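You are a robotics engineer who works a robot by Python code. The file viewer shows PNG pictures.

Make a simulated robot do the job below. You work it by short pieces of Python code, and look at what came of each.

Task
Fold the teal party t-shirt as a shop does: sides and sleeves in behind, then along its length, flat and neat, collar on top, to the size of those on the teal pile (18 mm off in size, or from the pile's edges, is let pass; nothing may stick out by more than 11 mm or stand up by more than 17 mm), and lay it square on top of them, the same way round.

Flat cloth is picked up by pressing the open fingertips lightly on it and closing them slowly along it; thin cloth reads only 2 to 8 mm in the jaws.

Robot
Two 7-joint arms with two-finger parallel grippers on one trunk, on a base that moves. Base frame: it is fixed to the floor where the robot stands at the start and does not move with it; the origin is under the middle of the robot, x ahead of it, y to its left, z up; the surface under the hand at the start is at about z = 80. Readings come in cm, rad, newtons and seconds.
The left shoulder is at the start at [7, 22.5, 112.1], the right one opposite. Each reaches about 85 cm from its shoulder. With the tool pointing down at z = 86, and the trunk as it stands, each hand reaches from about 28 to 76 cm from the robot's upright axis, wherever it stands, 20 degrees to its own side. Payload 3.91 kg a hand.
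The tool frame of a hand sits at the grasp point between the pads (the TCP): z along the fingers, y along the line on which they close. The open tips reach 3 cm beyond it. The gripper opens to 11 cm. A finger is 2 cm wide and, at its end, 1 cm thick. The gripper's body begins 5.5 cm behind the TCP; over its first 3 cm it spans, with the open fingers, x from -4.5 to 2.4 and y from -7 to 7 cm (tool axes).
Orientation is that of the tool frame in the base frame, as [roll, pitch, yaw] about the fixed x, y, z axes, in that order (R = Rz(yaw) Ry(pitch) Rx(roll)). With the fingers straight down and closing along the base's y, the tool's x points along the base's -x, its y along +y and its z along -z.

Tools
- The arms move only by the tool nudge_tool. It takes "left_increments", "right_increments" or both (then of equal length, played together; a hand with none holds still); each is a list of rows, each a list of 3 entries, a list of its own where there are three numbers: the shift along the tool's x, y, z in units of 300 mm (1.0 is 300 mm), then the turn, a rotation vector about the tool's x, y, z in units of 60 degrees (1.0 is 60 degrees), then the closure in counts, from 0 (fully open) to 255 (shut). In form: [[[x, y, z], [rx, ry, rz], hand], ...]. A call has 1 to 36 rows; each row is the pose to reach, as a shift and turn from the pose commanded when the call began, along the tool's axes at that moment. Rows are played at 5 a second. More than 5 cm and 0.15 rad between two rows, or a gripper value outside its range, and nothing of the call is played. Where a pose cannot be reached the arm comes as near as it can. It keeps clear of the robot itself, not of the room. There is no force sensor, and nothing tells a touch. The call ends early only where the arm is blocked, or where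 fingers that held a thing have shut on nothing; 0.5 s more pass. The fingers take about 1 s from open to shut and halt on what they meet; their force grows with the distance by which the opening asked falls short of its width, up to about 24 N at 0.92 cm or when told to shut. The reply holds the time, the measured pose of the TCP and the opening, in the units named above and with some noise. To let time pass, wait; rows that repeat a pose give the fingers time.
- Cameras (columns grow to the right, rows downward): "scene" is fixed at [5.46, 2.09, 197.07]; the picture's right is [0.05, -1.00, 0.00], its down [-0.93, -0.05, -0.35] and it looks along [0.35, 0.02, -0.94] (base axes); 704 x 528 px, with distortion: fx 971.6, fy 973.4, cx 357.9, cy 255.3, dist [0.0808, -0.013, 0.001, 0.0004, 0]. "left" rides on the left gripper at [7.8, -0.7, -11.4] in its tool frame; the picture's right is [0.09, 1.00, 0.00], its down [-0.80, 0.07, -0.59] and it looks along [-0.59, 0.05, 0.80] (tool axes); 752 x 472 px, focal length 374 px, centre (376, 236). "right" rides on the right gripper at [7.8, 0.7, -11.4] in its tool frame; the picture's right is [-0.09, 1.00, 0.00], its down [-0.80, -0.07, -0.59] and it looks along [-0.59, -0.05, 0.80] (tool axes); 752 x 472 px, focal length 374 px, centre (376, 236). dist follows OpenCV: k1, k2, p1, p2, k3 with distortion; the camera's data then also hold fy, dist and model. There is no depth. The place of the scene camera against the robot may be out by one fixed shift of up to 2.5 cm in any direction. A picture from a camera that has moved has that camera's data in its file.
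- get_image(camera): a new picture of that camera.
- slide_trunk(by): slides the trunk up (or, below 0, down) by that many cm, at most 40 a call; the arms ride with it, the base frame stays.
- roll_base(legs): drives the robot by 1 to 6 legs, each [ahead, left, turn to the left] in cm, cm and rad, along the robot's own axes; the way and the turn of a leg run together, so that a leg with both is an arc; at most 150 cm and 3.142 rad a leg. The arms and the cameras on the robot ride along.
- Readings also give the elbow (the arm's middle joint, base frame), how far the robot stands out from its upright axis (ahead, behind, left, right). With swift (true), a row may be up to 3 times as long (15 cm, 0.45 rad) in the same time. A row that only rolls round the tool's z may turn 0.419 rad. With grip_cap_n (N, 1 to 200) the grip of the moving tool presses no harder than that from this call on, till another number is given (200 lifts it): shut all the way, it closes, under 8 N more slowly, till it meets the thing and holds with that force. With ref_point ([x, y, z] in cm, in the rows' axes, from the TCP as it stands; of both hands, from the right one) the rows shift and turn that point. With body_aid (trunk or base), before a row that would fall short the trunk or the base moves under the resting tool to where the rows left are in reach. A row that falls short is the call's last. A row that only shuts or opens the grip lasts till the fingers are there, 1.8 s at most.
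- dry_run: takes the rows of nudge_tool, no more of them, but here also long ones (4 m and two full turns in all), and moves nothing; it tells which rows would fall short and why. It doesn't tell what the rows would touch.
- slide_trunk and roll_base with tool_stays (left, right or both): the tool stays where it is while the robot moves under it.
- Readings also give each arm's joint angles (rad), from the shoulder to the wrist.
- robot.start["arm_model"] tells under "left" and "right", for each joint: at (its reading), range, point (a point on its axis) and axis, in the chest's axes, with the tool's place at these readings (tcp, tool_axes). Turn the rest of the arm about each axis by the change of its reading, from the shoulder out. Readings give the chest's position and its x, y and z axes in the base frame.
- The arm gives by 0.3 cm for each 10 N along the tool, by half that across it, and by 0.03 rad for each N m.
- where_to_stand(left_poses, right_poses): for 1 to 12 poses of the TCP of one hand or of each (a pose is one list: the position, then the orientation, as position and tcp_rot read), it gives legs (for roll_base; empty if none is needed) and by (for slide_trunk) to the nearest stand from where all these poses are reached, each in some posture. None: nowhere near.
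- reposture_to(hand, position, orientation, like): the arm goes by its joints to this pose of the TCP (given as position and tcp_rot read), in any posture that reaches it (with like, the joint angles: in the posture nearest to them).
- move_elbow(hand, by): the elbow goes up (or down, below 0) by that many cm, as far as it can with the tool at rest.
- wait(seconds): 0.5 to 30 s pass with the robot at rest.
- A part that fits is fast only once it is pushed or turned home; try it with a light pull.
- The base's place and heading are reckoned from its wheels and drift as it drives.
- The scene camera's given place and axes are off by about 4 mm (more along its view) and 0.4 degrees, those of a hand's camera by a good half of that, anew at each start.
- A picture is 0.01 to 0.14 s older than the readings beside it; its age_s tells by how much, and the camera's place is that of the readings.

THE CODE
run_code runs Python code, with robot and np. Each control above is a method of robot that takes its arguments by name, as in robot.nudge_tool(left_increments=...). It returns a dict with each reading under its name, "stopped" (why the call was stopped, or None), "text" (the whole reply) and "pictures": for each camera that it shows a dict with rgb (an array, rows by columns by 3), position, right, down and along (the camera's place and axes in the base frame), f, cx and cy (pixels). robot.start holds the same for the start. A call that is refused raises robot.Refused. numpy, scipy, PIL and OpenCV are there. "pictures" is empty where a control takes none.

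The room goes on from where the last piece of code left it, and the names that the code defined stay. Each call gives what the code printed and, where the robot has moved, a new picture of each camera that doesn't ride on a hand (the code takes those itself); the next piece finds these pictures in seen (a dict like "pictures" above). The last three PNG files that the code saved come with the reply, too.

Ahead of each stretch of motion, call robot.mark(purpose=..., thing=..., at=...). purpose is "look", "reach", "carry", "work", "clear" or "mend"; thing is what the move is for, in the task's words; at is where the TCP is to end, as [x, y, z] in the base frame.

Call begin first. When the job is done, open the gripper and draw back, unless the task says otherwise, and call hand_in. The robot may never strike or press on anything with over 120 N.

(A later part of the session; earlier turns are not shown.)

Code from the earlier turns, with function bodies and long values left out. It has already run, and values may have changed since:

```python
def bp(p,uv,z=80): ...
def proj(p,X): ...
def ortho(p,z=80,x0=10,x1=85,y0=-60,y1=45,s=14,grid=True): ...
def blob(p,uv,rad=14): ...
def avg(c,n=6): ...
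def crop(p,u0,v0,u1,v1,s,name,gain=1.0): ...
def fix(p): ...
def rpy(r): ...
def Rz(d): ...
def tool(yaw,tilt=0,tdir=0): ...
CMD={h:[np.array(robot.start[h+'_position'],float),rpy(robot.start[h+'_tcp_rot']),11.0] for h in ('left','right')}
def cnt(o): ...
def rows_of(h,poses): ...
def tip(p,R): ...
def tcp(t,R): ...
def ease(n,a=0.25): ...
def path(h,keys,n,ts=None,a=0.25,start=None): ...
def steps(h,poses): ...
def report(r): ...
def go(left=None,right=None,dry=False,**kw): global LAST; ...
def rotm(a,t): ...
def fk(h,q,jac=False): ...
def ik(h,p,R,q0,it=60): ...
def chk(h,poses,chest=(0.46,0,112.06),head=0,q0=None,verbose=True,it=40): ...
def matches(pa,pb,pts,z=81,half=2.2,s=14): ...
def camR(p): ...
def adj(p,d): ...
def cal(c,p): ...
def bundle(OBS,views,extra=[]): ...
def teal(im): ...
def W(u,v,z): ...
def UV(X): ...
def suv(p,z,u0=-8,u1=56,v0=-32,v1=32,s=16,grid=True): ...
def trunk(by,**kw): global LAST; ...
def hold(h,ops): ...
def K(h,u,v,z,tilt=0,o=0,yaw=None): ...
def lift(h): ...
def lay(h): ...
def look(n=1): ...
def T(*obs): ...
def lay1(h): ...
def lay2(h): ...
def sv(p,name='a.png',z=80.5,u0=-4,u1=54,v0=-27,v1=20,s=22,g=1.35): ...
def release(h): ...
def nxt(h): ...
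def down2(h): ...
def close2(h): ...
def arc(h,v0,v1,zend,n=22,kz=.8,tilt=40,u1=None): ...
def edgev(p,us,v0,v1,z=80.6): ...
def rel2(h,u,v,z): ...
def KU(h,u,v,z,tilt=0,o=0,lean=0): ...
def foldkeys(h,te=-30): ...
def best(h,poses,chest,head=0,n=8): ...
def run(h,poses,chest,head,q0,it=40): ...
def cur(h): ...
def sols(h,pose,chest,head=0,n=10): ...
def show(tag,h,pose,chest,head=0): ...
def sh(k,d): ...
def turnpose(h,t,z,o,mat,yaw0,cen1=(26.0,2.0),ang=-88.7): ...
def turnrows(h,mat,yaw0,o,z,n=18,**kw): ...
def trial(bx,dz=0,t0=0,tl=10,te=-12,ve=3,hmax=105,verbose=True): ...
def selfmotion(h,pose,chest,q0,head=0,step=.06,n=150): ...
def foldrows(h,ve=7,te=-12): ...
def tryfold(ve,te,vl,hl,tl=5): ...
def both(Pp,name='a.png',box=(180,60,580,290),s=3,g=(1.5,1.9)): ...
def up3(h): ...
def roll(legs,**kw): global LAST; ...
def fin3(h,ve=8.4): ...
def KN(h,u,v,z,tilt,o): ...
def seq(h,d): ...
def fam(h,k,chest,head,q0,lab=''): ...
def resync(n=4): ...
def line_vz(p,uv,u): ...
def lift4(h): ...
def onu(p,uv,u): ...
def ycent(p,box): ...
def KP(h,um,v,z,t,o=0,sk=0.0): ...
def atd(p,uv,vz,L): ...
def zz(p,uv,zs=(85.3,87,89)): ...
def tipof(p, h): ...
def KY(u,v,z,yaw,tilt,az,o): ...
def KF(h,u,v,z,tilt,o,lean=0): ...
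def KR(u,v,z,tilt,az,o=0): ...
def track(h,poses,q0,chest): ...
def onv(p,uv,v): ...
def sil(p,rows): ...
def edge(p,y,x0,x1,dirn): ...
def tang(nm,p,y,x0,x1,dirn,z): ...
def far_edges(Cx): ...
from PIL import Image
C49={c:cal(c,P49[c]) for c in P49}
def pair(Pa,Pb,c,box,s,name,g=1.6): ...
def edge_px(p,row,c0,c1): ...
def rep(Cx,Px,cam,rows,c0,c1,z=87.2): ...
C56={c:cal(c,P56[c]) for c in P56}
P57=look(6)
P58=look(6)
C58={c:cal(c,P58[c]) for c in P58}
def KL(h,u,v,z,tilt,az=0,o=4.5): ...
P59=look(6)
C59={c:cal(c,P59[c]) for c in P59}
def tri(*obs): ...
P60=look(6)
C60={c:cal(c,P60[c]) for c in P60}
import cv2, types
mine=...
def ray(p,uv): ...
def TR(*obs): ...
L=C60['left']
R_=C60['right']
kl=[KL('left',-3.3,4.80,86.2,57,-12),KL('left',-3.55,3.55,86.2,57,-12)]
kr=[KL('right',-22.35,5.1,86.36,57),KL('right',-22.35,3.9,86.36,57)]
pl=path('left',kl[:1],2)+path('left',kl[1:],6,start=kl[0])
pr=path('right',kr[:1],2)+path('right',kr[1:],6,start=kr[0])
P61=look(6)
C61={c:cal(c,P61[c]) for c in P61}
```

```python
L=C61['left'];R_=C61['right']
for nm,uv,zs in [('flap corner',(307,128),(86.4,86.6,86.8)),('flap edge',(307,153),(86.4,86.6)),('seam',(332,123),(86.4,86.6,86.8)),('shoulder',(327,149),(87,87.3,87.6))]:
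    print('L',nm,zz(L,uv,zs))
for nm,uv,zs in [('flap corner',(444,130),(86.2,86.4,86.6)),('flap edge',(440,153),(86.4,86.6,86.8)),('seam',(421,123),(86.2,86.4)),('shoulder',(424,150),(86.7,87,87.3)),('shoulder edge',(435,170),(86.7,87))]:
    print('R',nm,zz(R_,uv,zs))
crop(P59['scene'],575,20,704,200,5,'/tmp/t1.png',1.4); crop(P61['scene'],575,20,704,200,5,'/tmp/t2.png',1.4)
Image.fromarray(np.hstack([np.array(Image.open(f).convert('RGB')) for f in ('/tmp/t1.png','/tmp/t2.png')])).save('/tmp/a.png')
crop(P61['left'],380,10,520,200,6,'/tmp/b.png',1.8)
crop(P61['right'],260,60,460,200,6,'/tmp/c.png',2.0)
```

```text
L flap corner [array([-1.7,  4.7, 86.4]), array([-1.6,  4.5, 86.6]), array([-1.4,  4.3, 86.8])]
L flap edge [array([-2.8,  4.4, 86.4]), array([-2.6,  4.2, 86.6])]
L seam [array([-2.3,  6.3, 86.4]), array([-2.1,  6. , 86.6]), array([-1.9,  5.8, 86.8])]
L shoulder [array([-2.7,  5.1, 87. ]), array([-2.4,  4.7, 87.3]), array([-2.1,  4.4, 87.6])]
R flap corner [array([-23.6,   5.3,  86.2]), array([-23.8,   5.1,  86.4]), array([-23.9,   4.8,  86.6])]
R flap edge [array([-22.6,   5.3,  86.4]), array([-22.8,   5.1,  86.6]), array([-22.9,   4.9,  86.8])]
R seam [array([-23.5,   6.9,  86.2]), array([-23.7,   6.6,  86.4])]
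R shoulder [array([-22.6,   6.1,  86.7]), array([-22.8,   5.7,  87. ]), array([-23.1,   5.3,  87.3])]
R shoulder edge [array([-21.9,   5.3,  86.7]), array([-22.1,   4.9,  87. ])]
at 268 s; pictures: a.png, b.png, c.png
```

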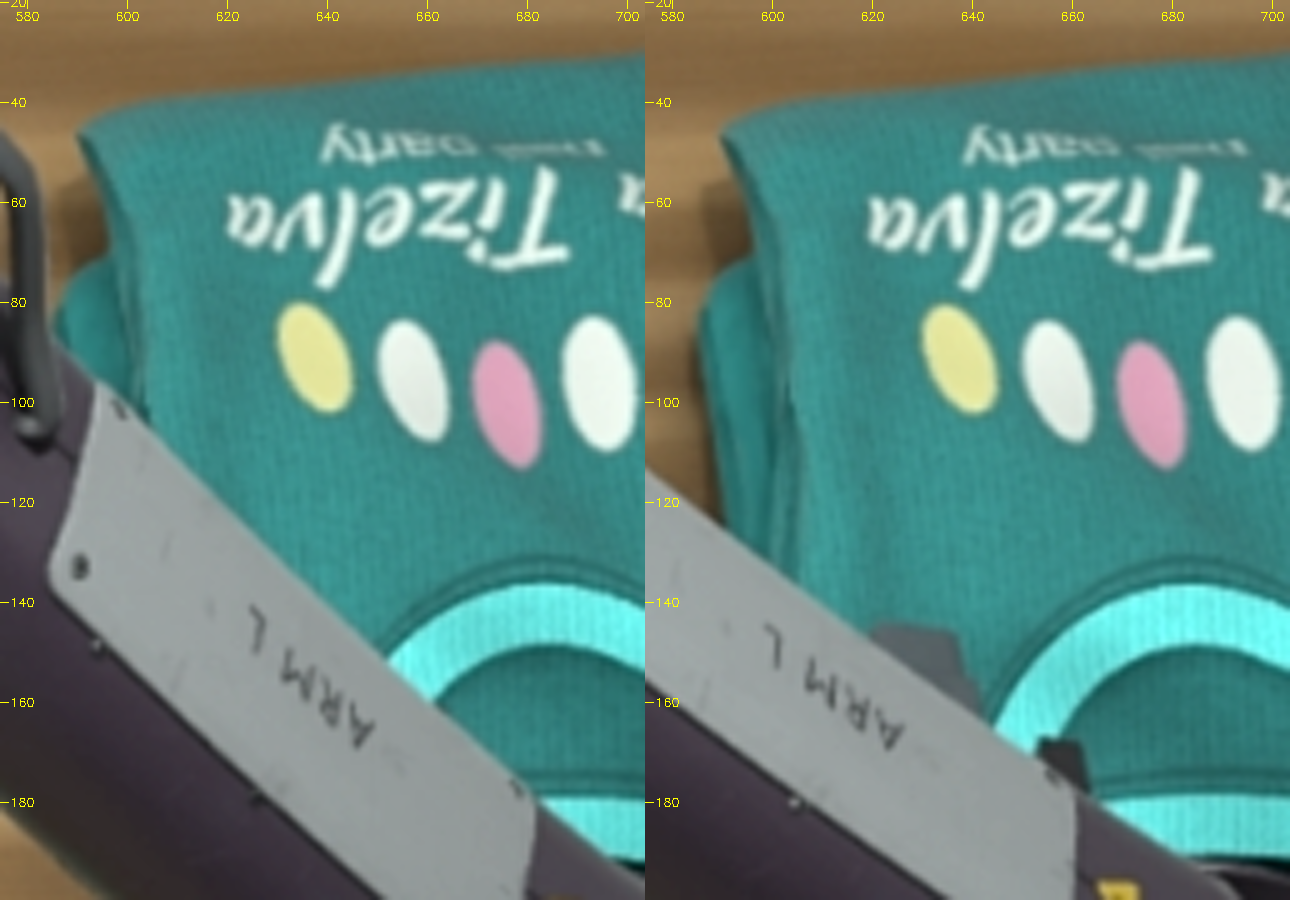

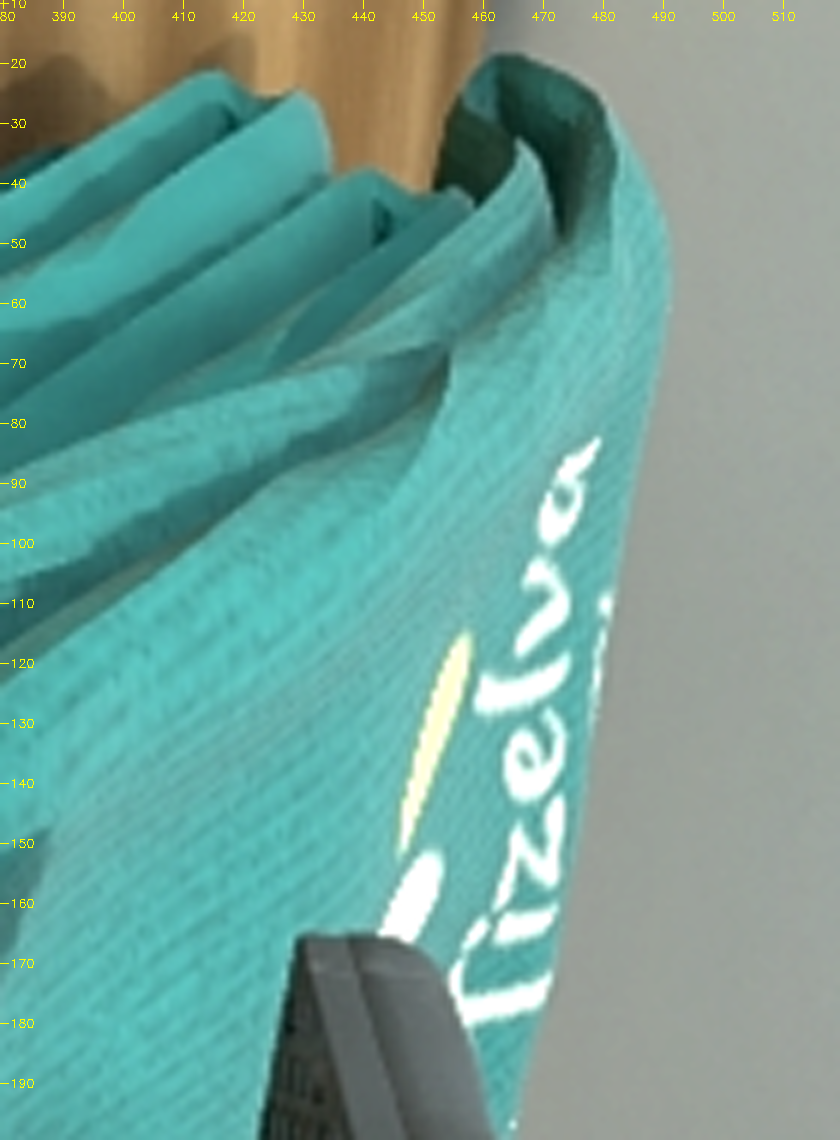

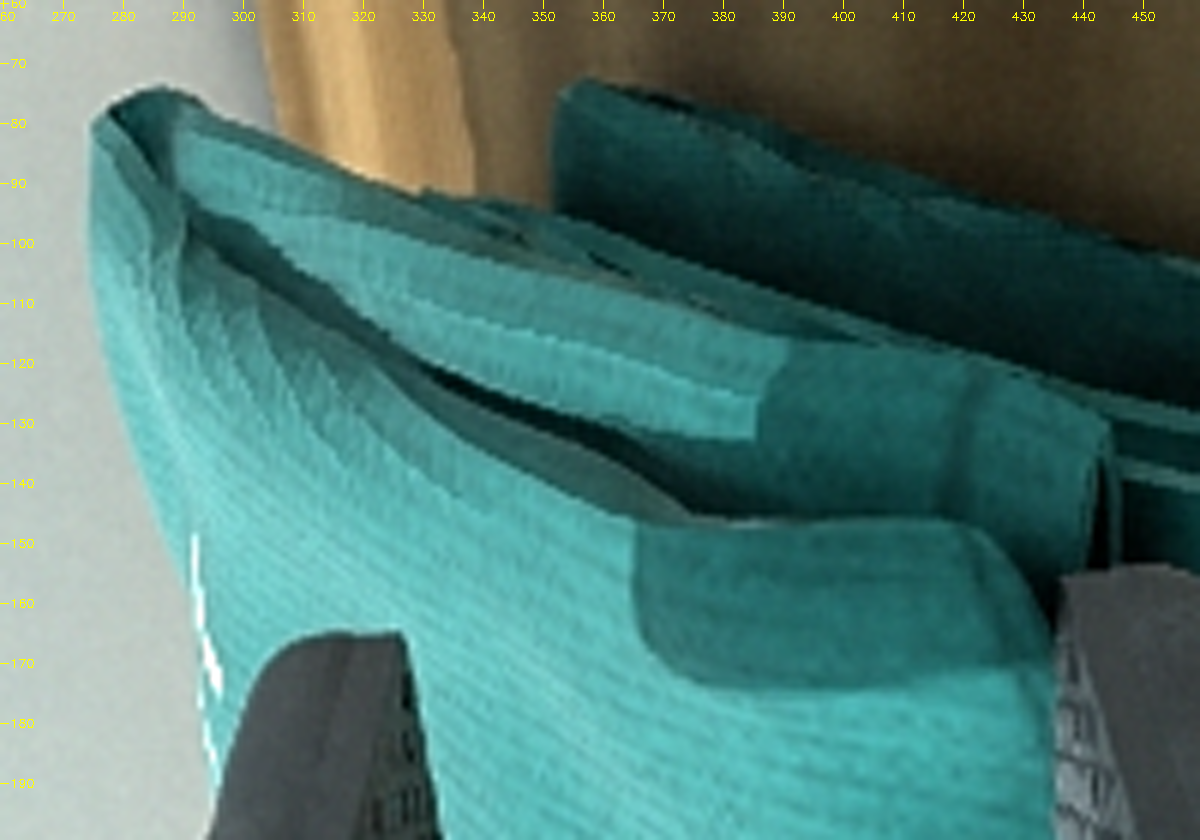

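```python
crop(P58['left'],225,180,335,270,9,'/tmp/a.png',1.5)
crop(P58['right'],460,190,570,280,9,'/tmp/b.png',1.6)
crop(P57['scene'],625,165,704,215,12,'/tmp/c.png',1.3)
print('49/53 left tip',TR((C49['left'],(139,235)),(C49['scene'],(655,218))))
print(UV(C59['left']['position']),C59['left']['position'],UV(C59['right']['position']),C59['right']['position'])
```

```text
49/53 left tip (array([-7.81, -0.73, 86.49]), array([0.06, 0.06]))
[[ 6.46 -5.08]] [ 48.11 -18.49  97.97] [[-29.86  -6.53]] [ 50.29 -54.78  98.16]
at 268 s; pictures: a.png, b.png, c.png
```

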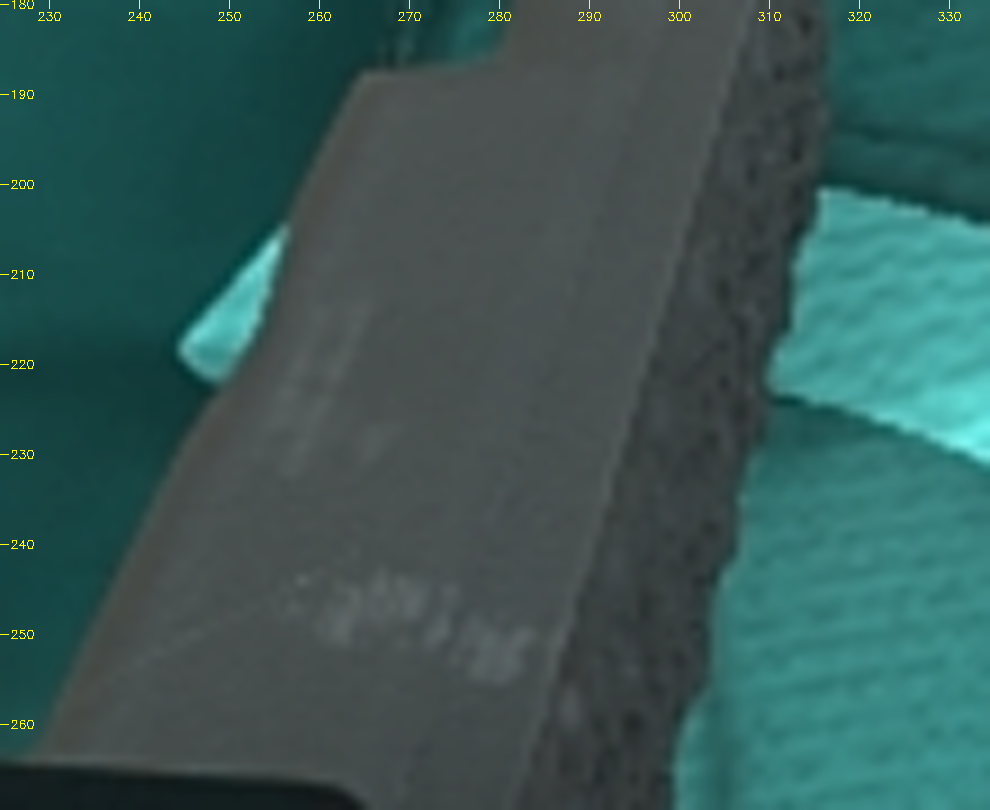

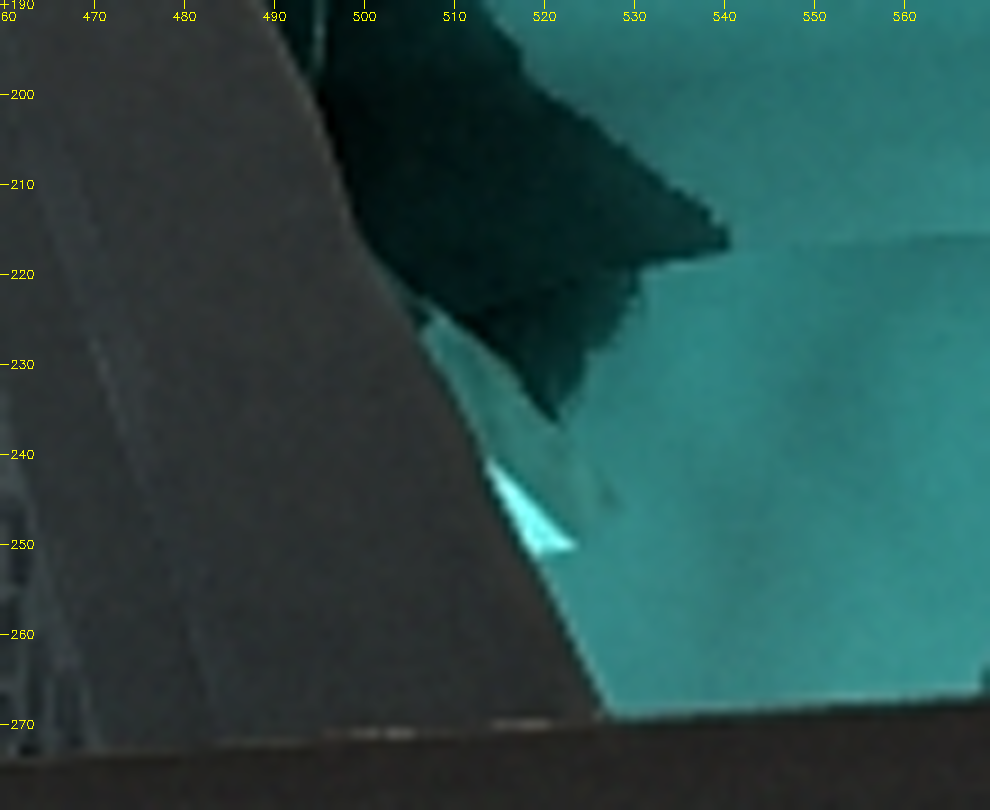

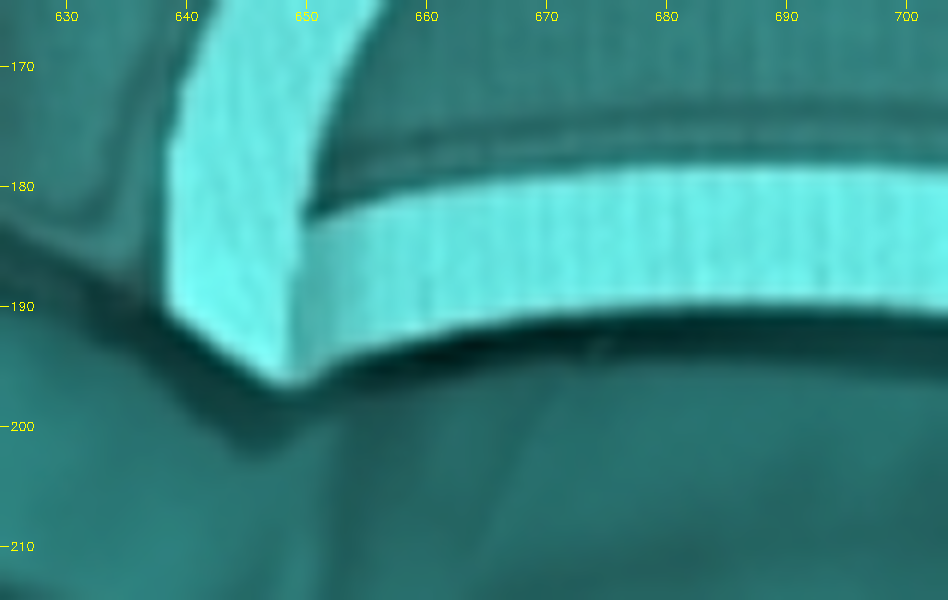

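```python
kl=[KL('left',-3.8,3.0,88.6,52,-11),K('left',-8.5,3.8,92.3,22,4.5),K('left',-12.9,4.0,91.0,4,4.5)]
kr=[KL('right',-22.4,2.0,87.8,57),KL('right',-22.3,-3.5,87.6,59,5),KL('right',-21.5,-7.0,85.6,60,9)]
pl=path('left',kl,13); pr=path('right',kr,13)
for h,pp in (('left',pl),('right',pr)):
    for p_ in pp:
        pts=[p_[0]+p_[1].apply([sx,s*(2.25+1),3]) for s in (-1,1) for sx in (-1,1)]
        lo=min(pts,key=lambda x:x[2]); print(h,np.round(UV(lo),2),round(lo[2],2))
r=go(pl,pr,dry=True)
```

```text
left [[-2.62  3.61]] 86.91
left [[-2.76  3.28]] 88.38
left [[-3.13  2.88]] 89.06
left [[-3.73  2.44]] 89.64
left [[-4.45  2.01]] 90.12
left [[-5.29  1.61]] 90.5
left [[-6.22  1.23]] 90.81
left [[-7.22  0.88]] 91.03
left [[-10.3    0.62]] 91.16
left [[-11.57   0.58]] 91.11
left [[-12.76   0.65]] 90.97
left [[-13.55   0.72]] 90.84
left [[-13.9    0.76]] 90.77
right [[-21.36   3.69]] 86.59
right [[-21.37   3.2 ]] 87.12
right [[-21.39   2.38]] 87.72
right [[-23.4    1.35]] 87.8
right [[-23.42   0.22]] 87.78
right [[-23.42  -0.97]] 87.74
right [[-23.4   -2.16]] 87.69
right [[-23.31  -3.28]] 87.61
right [[-23.16  -4.32]] 87.37
right [[-22.94  -5.32]] 86.83
right [[-22.72  -6.13]] 86.21
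right [[-22.56  -6.63]] 85.79
right [[-20.51  -7.16]] 85.6
left max step [1.51 0.09]
right max step [1.24 0.02]
every row is in reach
at 268 s; pictures: scene
```

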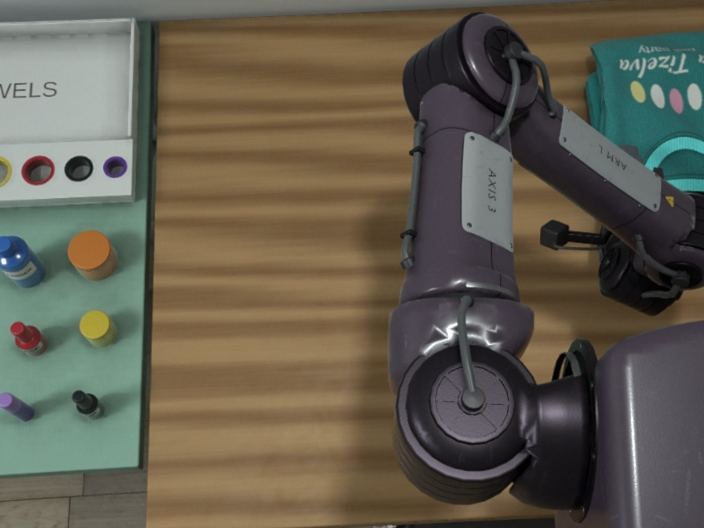

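```python
robot.mark(purpose="mend",thing="teal party t-shirt (pinch collar and hem to draw the bundle back square)",at=[float(x) for x in kl[-1][0]])
r=go(pl,pr)
P62=look(6); C62={c:cal(c,P62[c]) for c in P62}
crop(P62['left'],180,0,560,280,3,'/tmp/a.png',1.4)
crop(P62['right'],200,60,560,290,4,'/tmp/b.png',1.6)
Image.fromarray(np.vstack([np.clip(P62[c]['rgb'],0,255).astype(np.uint8) for c in ('left','right')])).save('/tmp/c.png')
```

```text
t 271.2 stopped None
left [ 58.84 -36.89  93.98] err [-0.03 -0.02 -0.01] rot err [0.28 0.1  0.08] open 4.61 q [1.662, -0.134, -1.934, 1.29, -1.234, 0.119, 1.538] elbow [48.6, -11.0, 129.4]
right [ 48.03 -46.7   90.03] err [-0.02  0.05  0.12] rot err [ 0.24 -0.02 -0.24] open 4.39 q [-0.911, 0.133, 0.042, 2.318, -0.22, -0.335, -1.482] elbow [-3.0, -54.3, 107.6]
[]
at 271 s; pictures: scene, a.png, b.png, c.png
```

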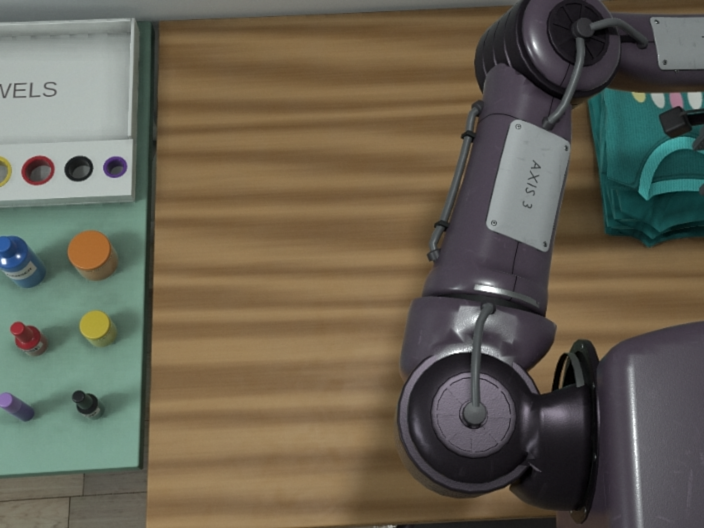

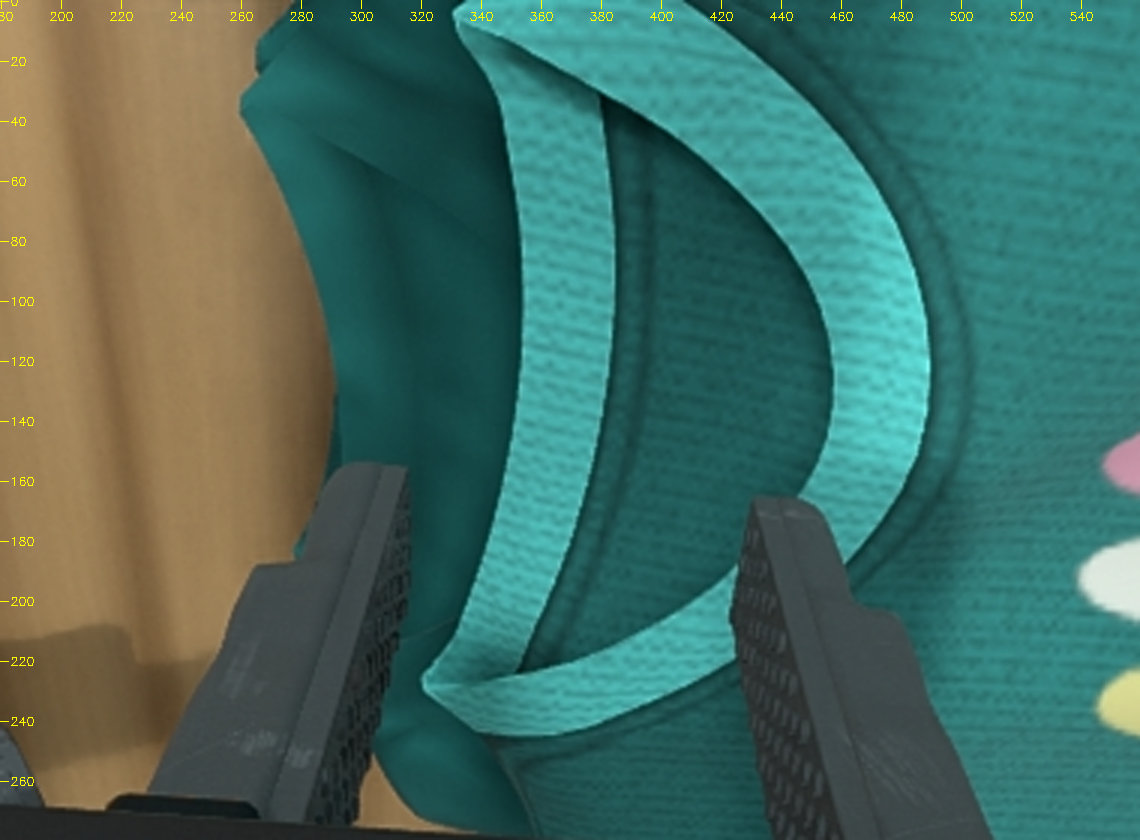

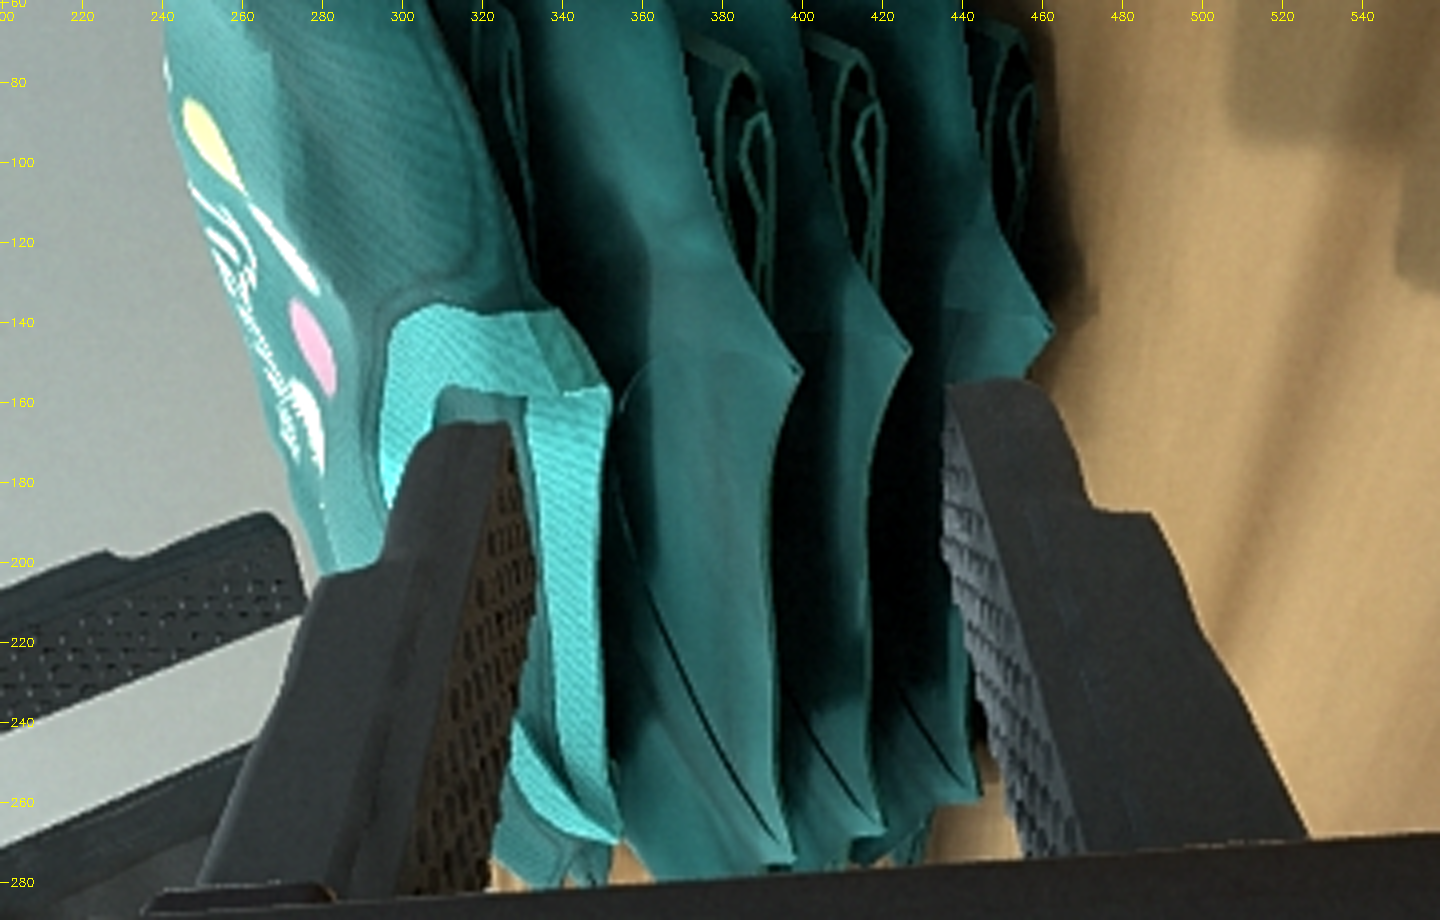

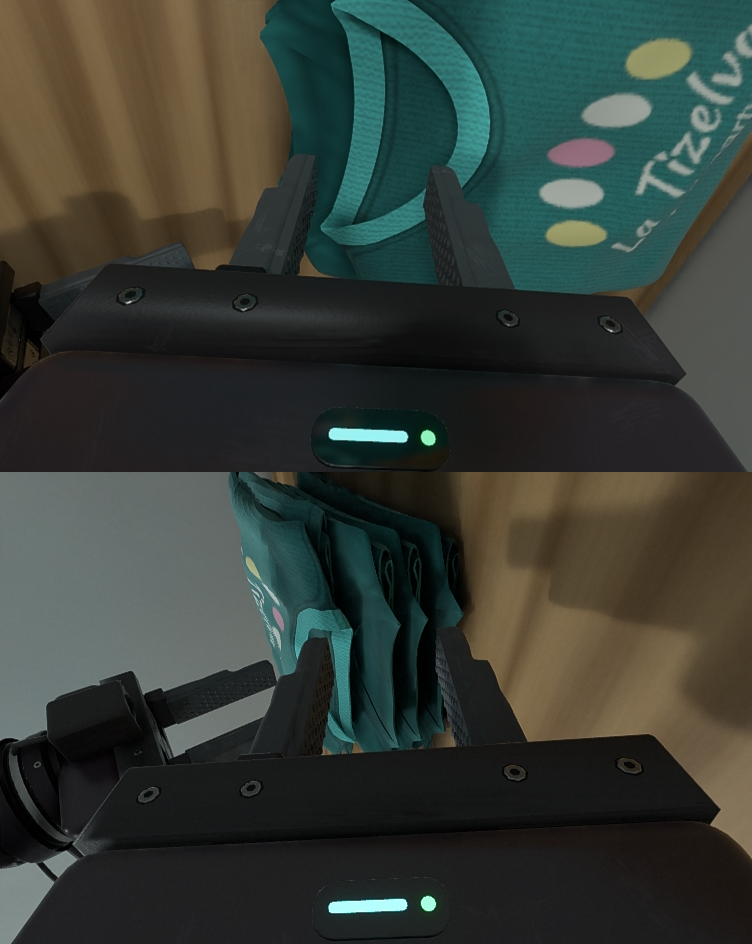

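```python
L=C62['left'];R_=C62['right']
print('right tip',TR((L,(321,227)),(R_,(352,157))))
print('left tip',TR((L,(332,5)),(R_,(355,269.5))))
print('left tip scene',TR((L,(332,5)),(C62['scene'],(646,200))))
print('pile left tip',TR((L,(260,35)),(R_,(398,274))))
print('pile right tip',zz(R_,(400,152),(85,85.5)))
# band edge curve by epipolar matching on z
import itertools
Ledge=[(346,35),(352,70),(353.5,100),(352,140),(345,180),(334,210)]
Redge=np.array([(351,165),(349.5,180),(349,200),(349.5,220),(350.5,240),(352,258)],float)
for uv in Ledge:
    best=None
    for z in np.arange(85.8,89,0.02):
        X=bp(L,uv,z)[0]; q=np.ravel(proj(R_,X))
        d=abs(q[0]-np.interp(q[1],Redge[:,1],Redge[:,0]))
        if best is None or d<best[0]: best=(d,z,UV(X).round(2),q.round(0))
    print(uv,best)
for uv in [(384.5,100),(380,140),(396,100),(457,125),(489,125)]:
    print(uv,zz(L,uv,(86.8,87.3,87.8)))
crop(P62['right'],300,40,420,285,5,'/tmp/a.png',3.5)
```

```text
right tip (array([-18.1 ,   1.5 ,  86.87]), array([0.14, 0.14]))
left tip (array([-6.85,  2.01, 87.  ]), array([0.02, 0.02]))
left tip scene (array([-7.05,  1.9 , 86.11]), array([0.14, 0.14]))
pile left tip (array([-8.53, -1.41, 84.98]), array([0.01, 0.01]))
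pile right tip [array([-19.1,  -1.2,  85. ]), array([-19.7,  -1.9,  85.5])]
(346, 35) (np.float64(0.05875698420544495), np.float64(86.89999999999978), array([[-7.92,  2.62]]), array([352., 256.]))
(352, 70) (np.float64(0.03092826541598015), np.float64(86.73999999999981), array([[-9.37,  2.96]]), array([351., 240.]))
(353.5, 100) (np.float64(0.07805532087377287), np.float64(86.61999999999983), array([[-10.76,   3.11]]), array([350., 226.]))
(352, 140) (np.float64(0.08301410067639381), np.float64(86.49999999999986), array([[-12.85,   3.15]]), array([349., 205.]))
(345, 180) (np.float64(0.0741343885048309), np.float64(86.41999999999987), array([[-15.26,   2.89]]), array([350., 180.]))
(334, 210) (np.float64(0.005689680495549965), np.float64(86.45999999999987), array([[-17.26,   2.32]]), array([351., 159.]))
(384.5, 100) [array([-10.6,   4.6,  86.8]), array([-10.5,   4.5,  87.3]), array([-10.3,   4.5,  87.8])]
(380, 140) [array([-12.6,   4.6,  86.8]), array([-12.4,   4.5,  87.3]), array([-12.2,   4.5,  87.8])]
(396, 100) [array([-10.6,   5.2,  86.8]), array([-10.4,   5.1,  87.3]), array([-10.3,   5. ,  87.8])]
(457, 125) [array([-11.6,   8.5,  86.8]), array([-11.4,   8.3,  87.3]), array([-11.3,   8.1,  87.8])]
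(489, 125) [array([-11.5,  10.2,  86.8]), array([-11.3,   9.9,  87.3]), array([-11.2,   9.7,  87.8])]
at 271 s; pictures: a.png
```

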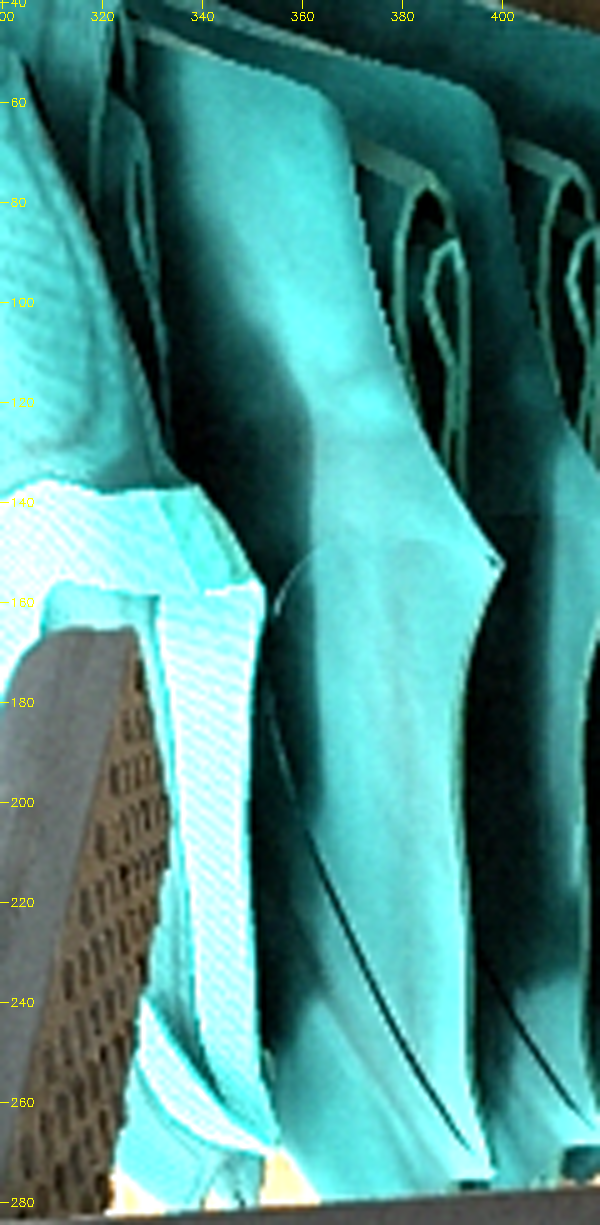

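```python
pl=path('left',[KF('left',-12.6,6.4,88.3,5,3.8),KF('left',-12.6,6.4,86.5,5,3.8)],7)
r=go(pl,None)
P63=look(6); C63={c:cal(c,P63[c]) for c in P63}
crop(P63['left'],220,40,520,280,4,'/tmp/a.png',1.4)
crop(P63['right'],240,90,440,290,5,'/tmp/b.png',1.8)
Image.fromarray(np.vstack([np.clip(P63[c]['rgb'],0,255).astype(np.uint8) for c in ('left','right')])).save('/tmp/c.png')
```

```text
t 272.9 stopped None
left [ 59.3  -36.51  89.43] err [0.01 0.02 0.11] rot err [0.49 0.26 0.08] open 3.82 q [1.574, -0.155, -1.997, 1.223, -1.169, 0.059, 1.506] elbow [48.6, -11.6, 126.7]
right [ 48.01 -46.69  90.05] err [-0.04  0.06  0.14] rot err [ 0.24 -0.02 -0.24] open 4.39 q [-0.911, 0.133, 0.042, 2.318, -0.22, -0.335, -1.482] elbow [-3.0, -54.3, 107.6]
[]
at 273 s; pictures: scene, a.png, b.png, c.png
```

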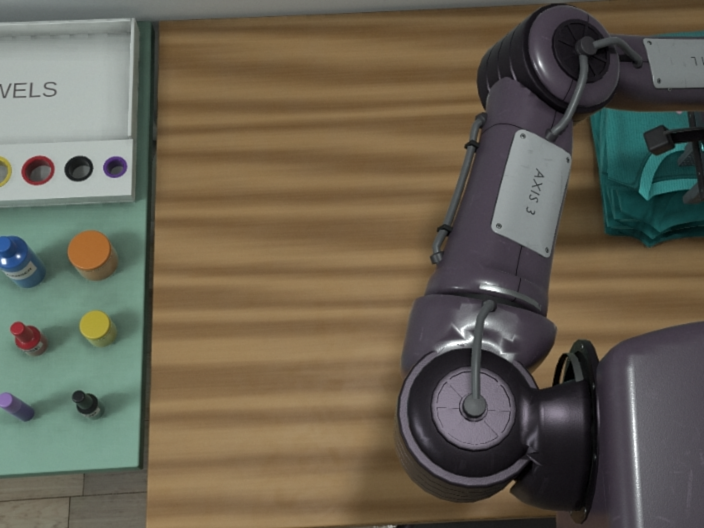

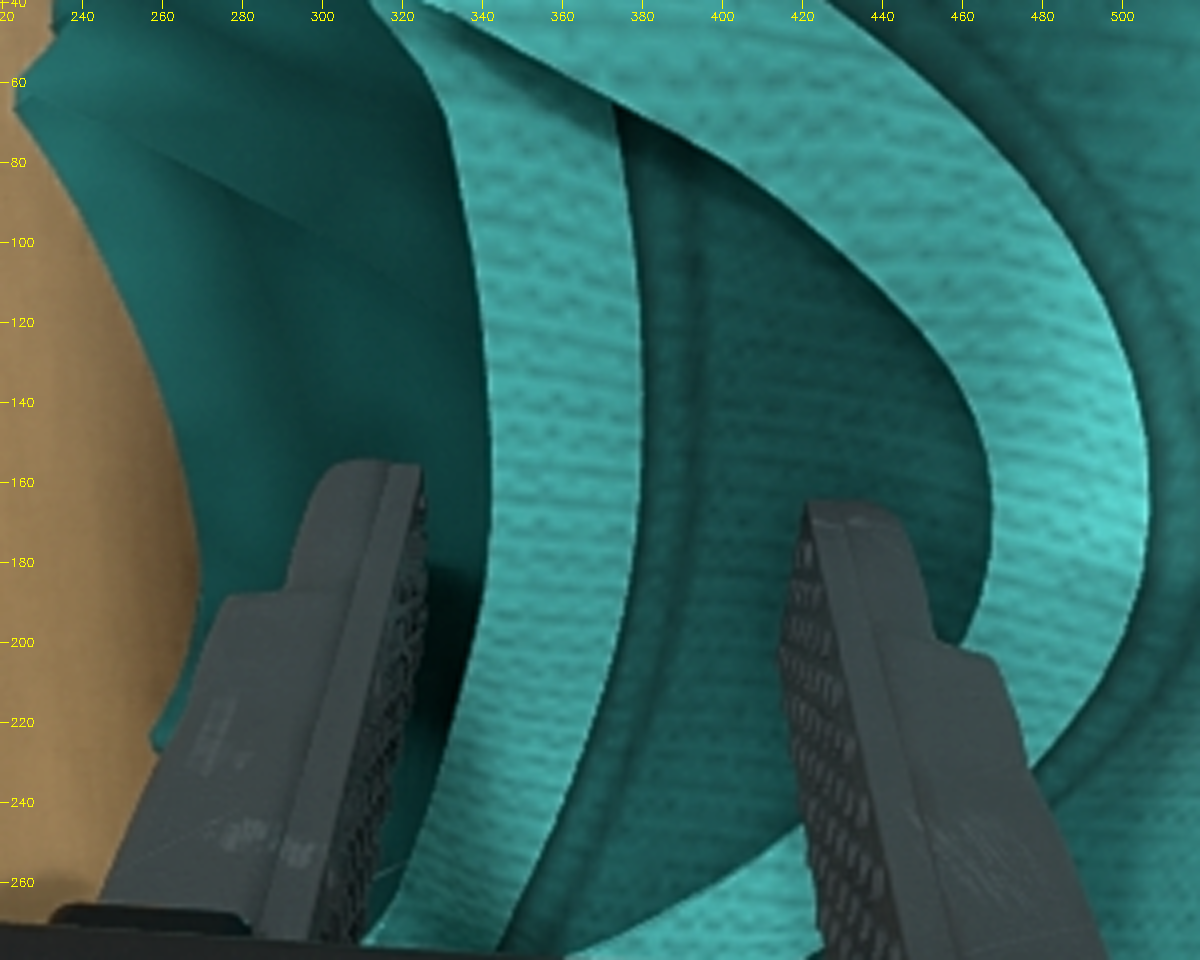

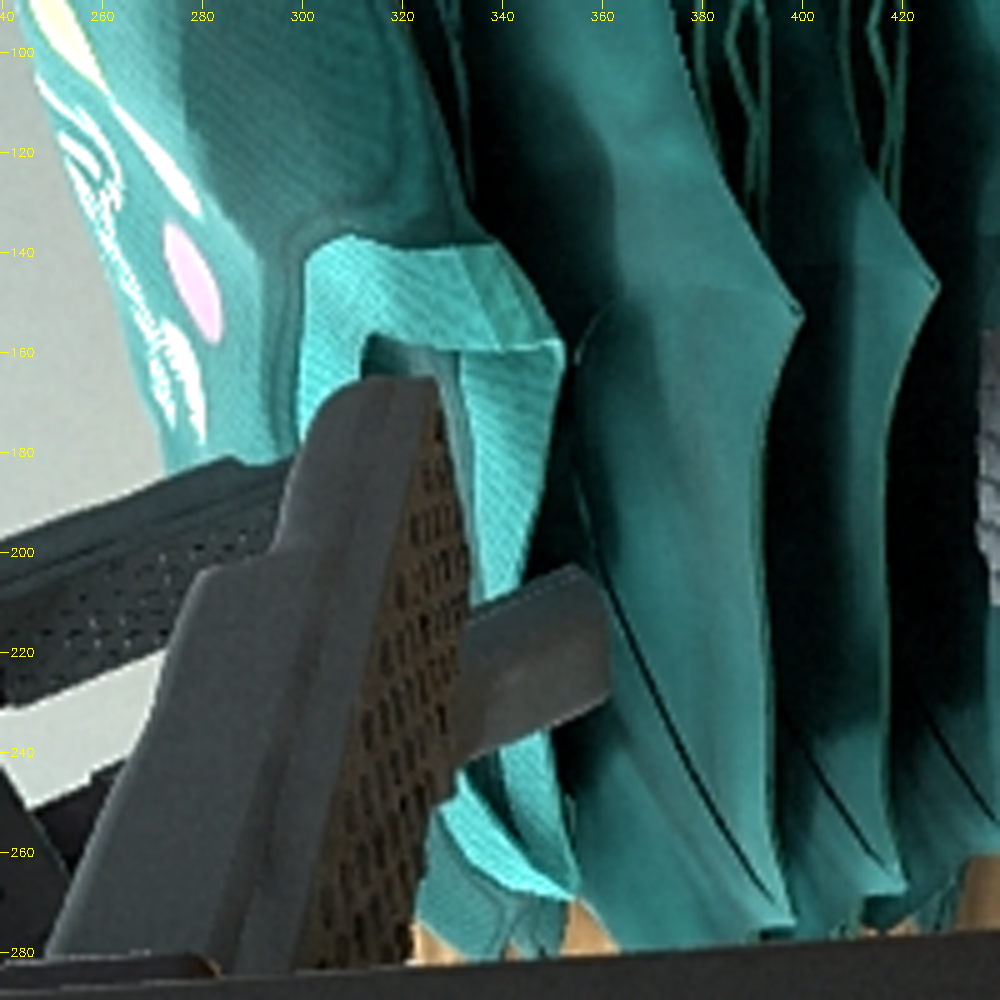

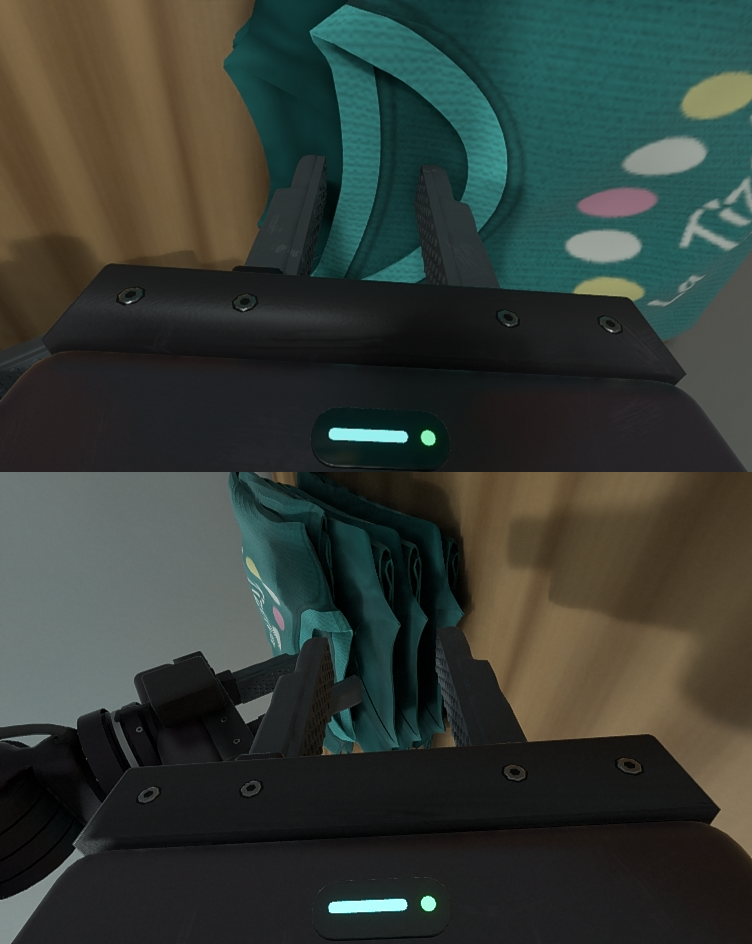

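```python
os_=[3.45,3.1,2.75,2.4,2.05,1.7,1.35,1.0,0.5,0.0,0.0,0.0]
zs_=[86.48,86.46,86.43,86.40,86.37,86.35,86.34,86.34,86.36,86.42,86.48,86.5]
pl=[]
for o_,z_ in zip(os_,zs_):
    k=KF('left',-12.6,6.4,z_,5,max(o_,0.5)); pl.append((k[0],k[1],o_))
r=go(pl,None)
P64=look(6); C64={c:cal(c,P64[c]) for c in P64}
crop(P64['left'],220,40,520,280,4,'/tmp/a.png',1.4)
crop(P64['right'],240,90,440,290,5,'/tmp/b.png',1.8)
Image.fromarray(np.vstack([np.clip(P64[c]['rgb'],0,255).astype(np.uint8) for c in ('left','right')])).save('/tmp/c.png')
```

```text
t 276.1 stopped None
left [ 60.86 -36.42  89.58] err [-0.07 -0.05  0.11] rot err [ 0.56  0.15 -0.03] open 0.34 q [1.574, -0.175, -2.007, 1.152, -1.169, 0.087, 1.457] elbow [48.4, -12.1, 126.6]
right [ 48.02 -46.69  90.04] err [-0.03  0.06  0.13] rot err [ 0.24 -0.02 -0.24] open 4.39 q [-0.909, 0.133, 0.042, 2.318, -0.22, -0.335, -1.482] elbow [-3.0, -54.3, 107.6]
[]
at 276 s; pictures: scene, a.png, b.png, c.png
```

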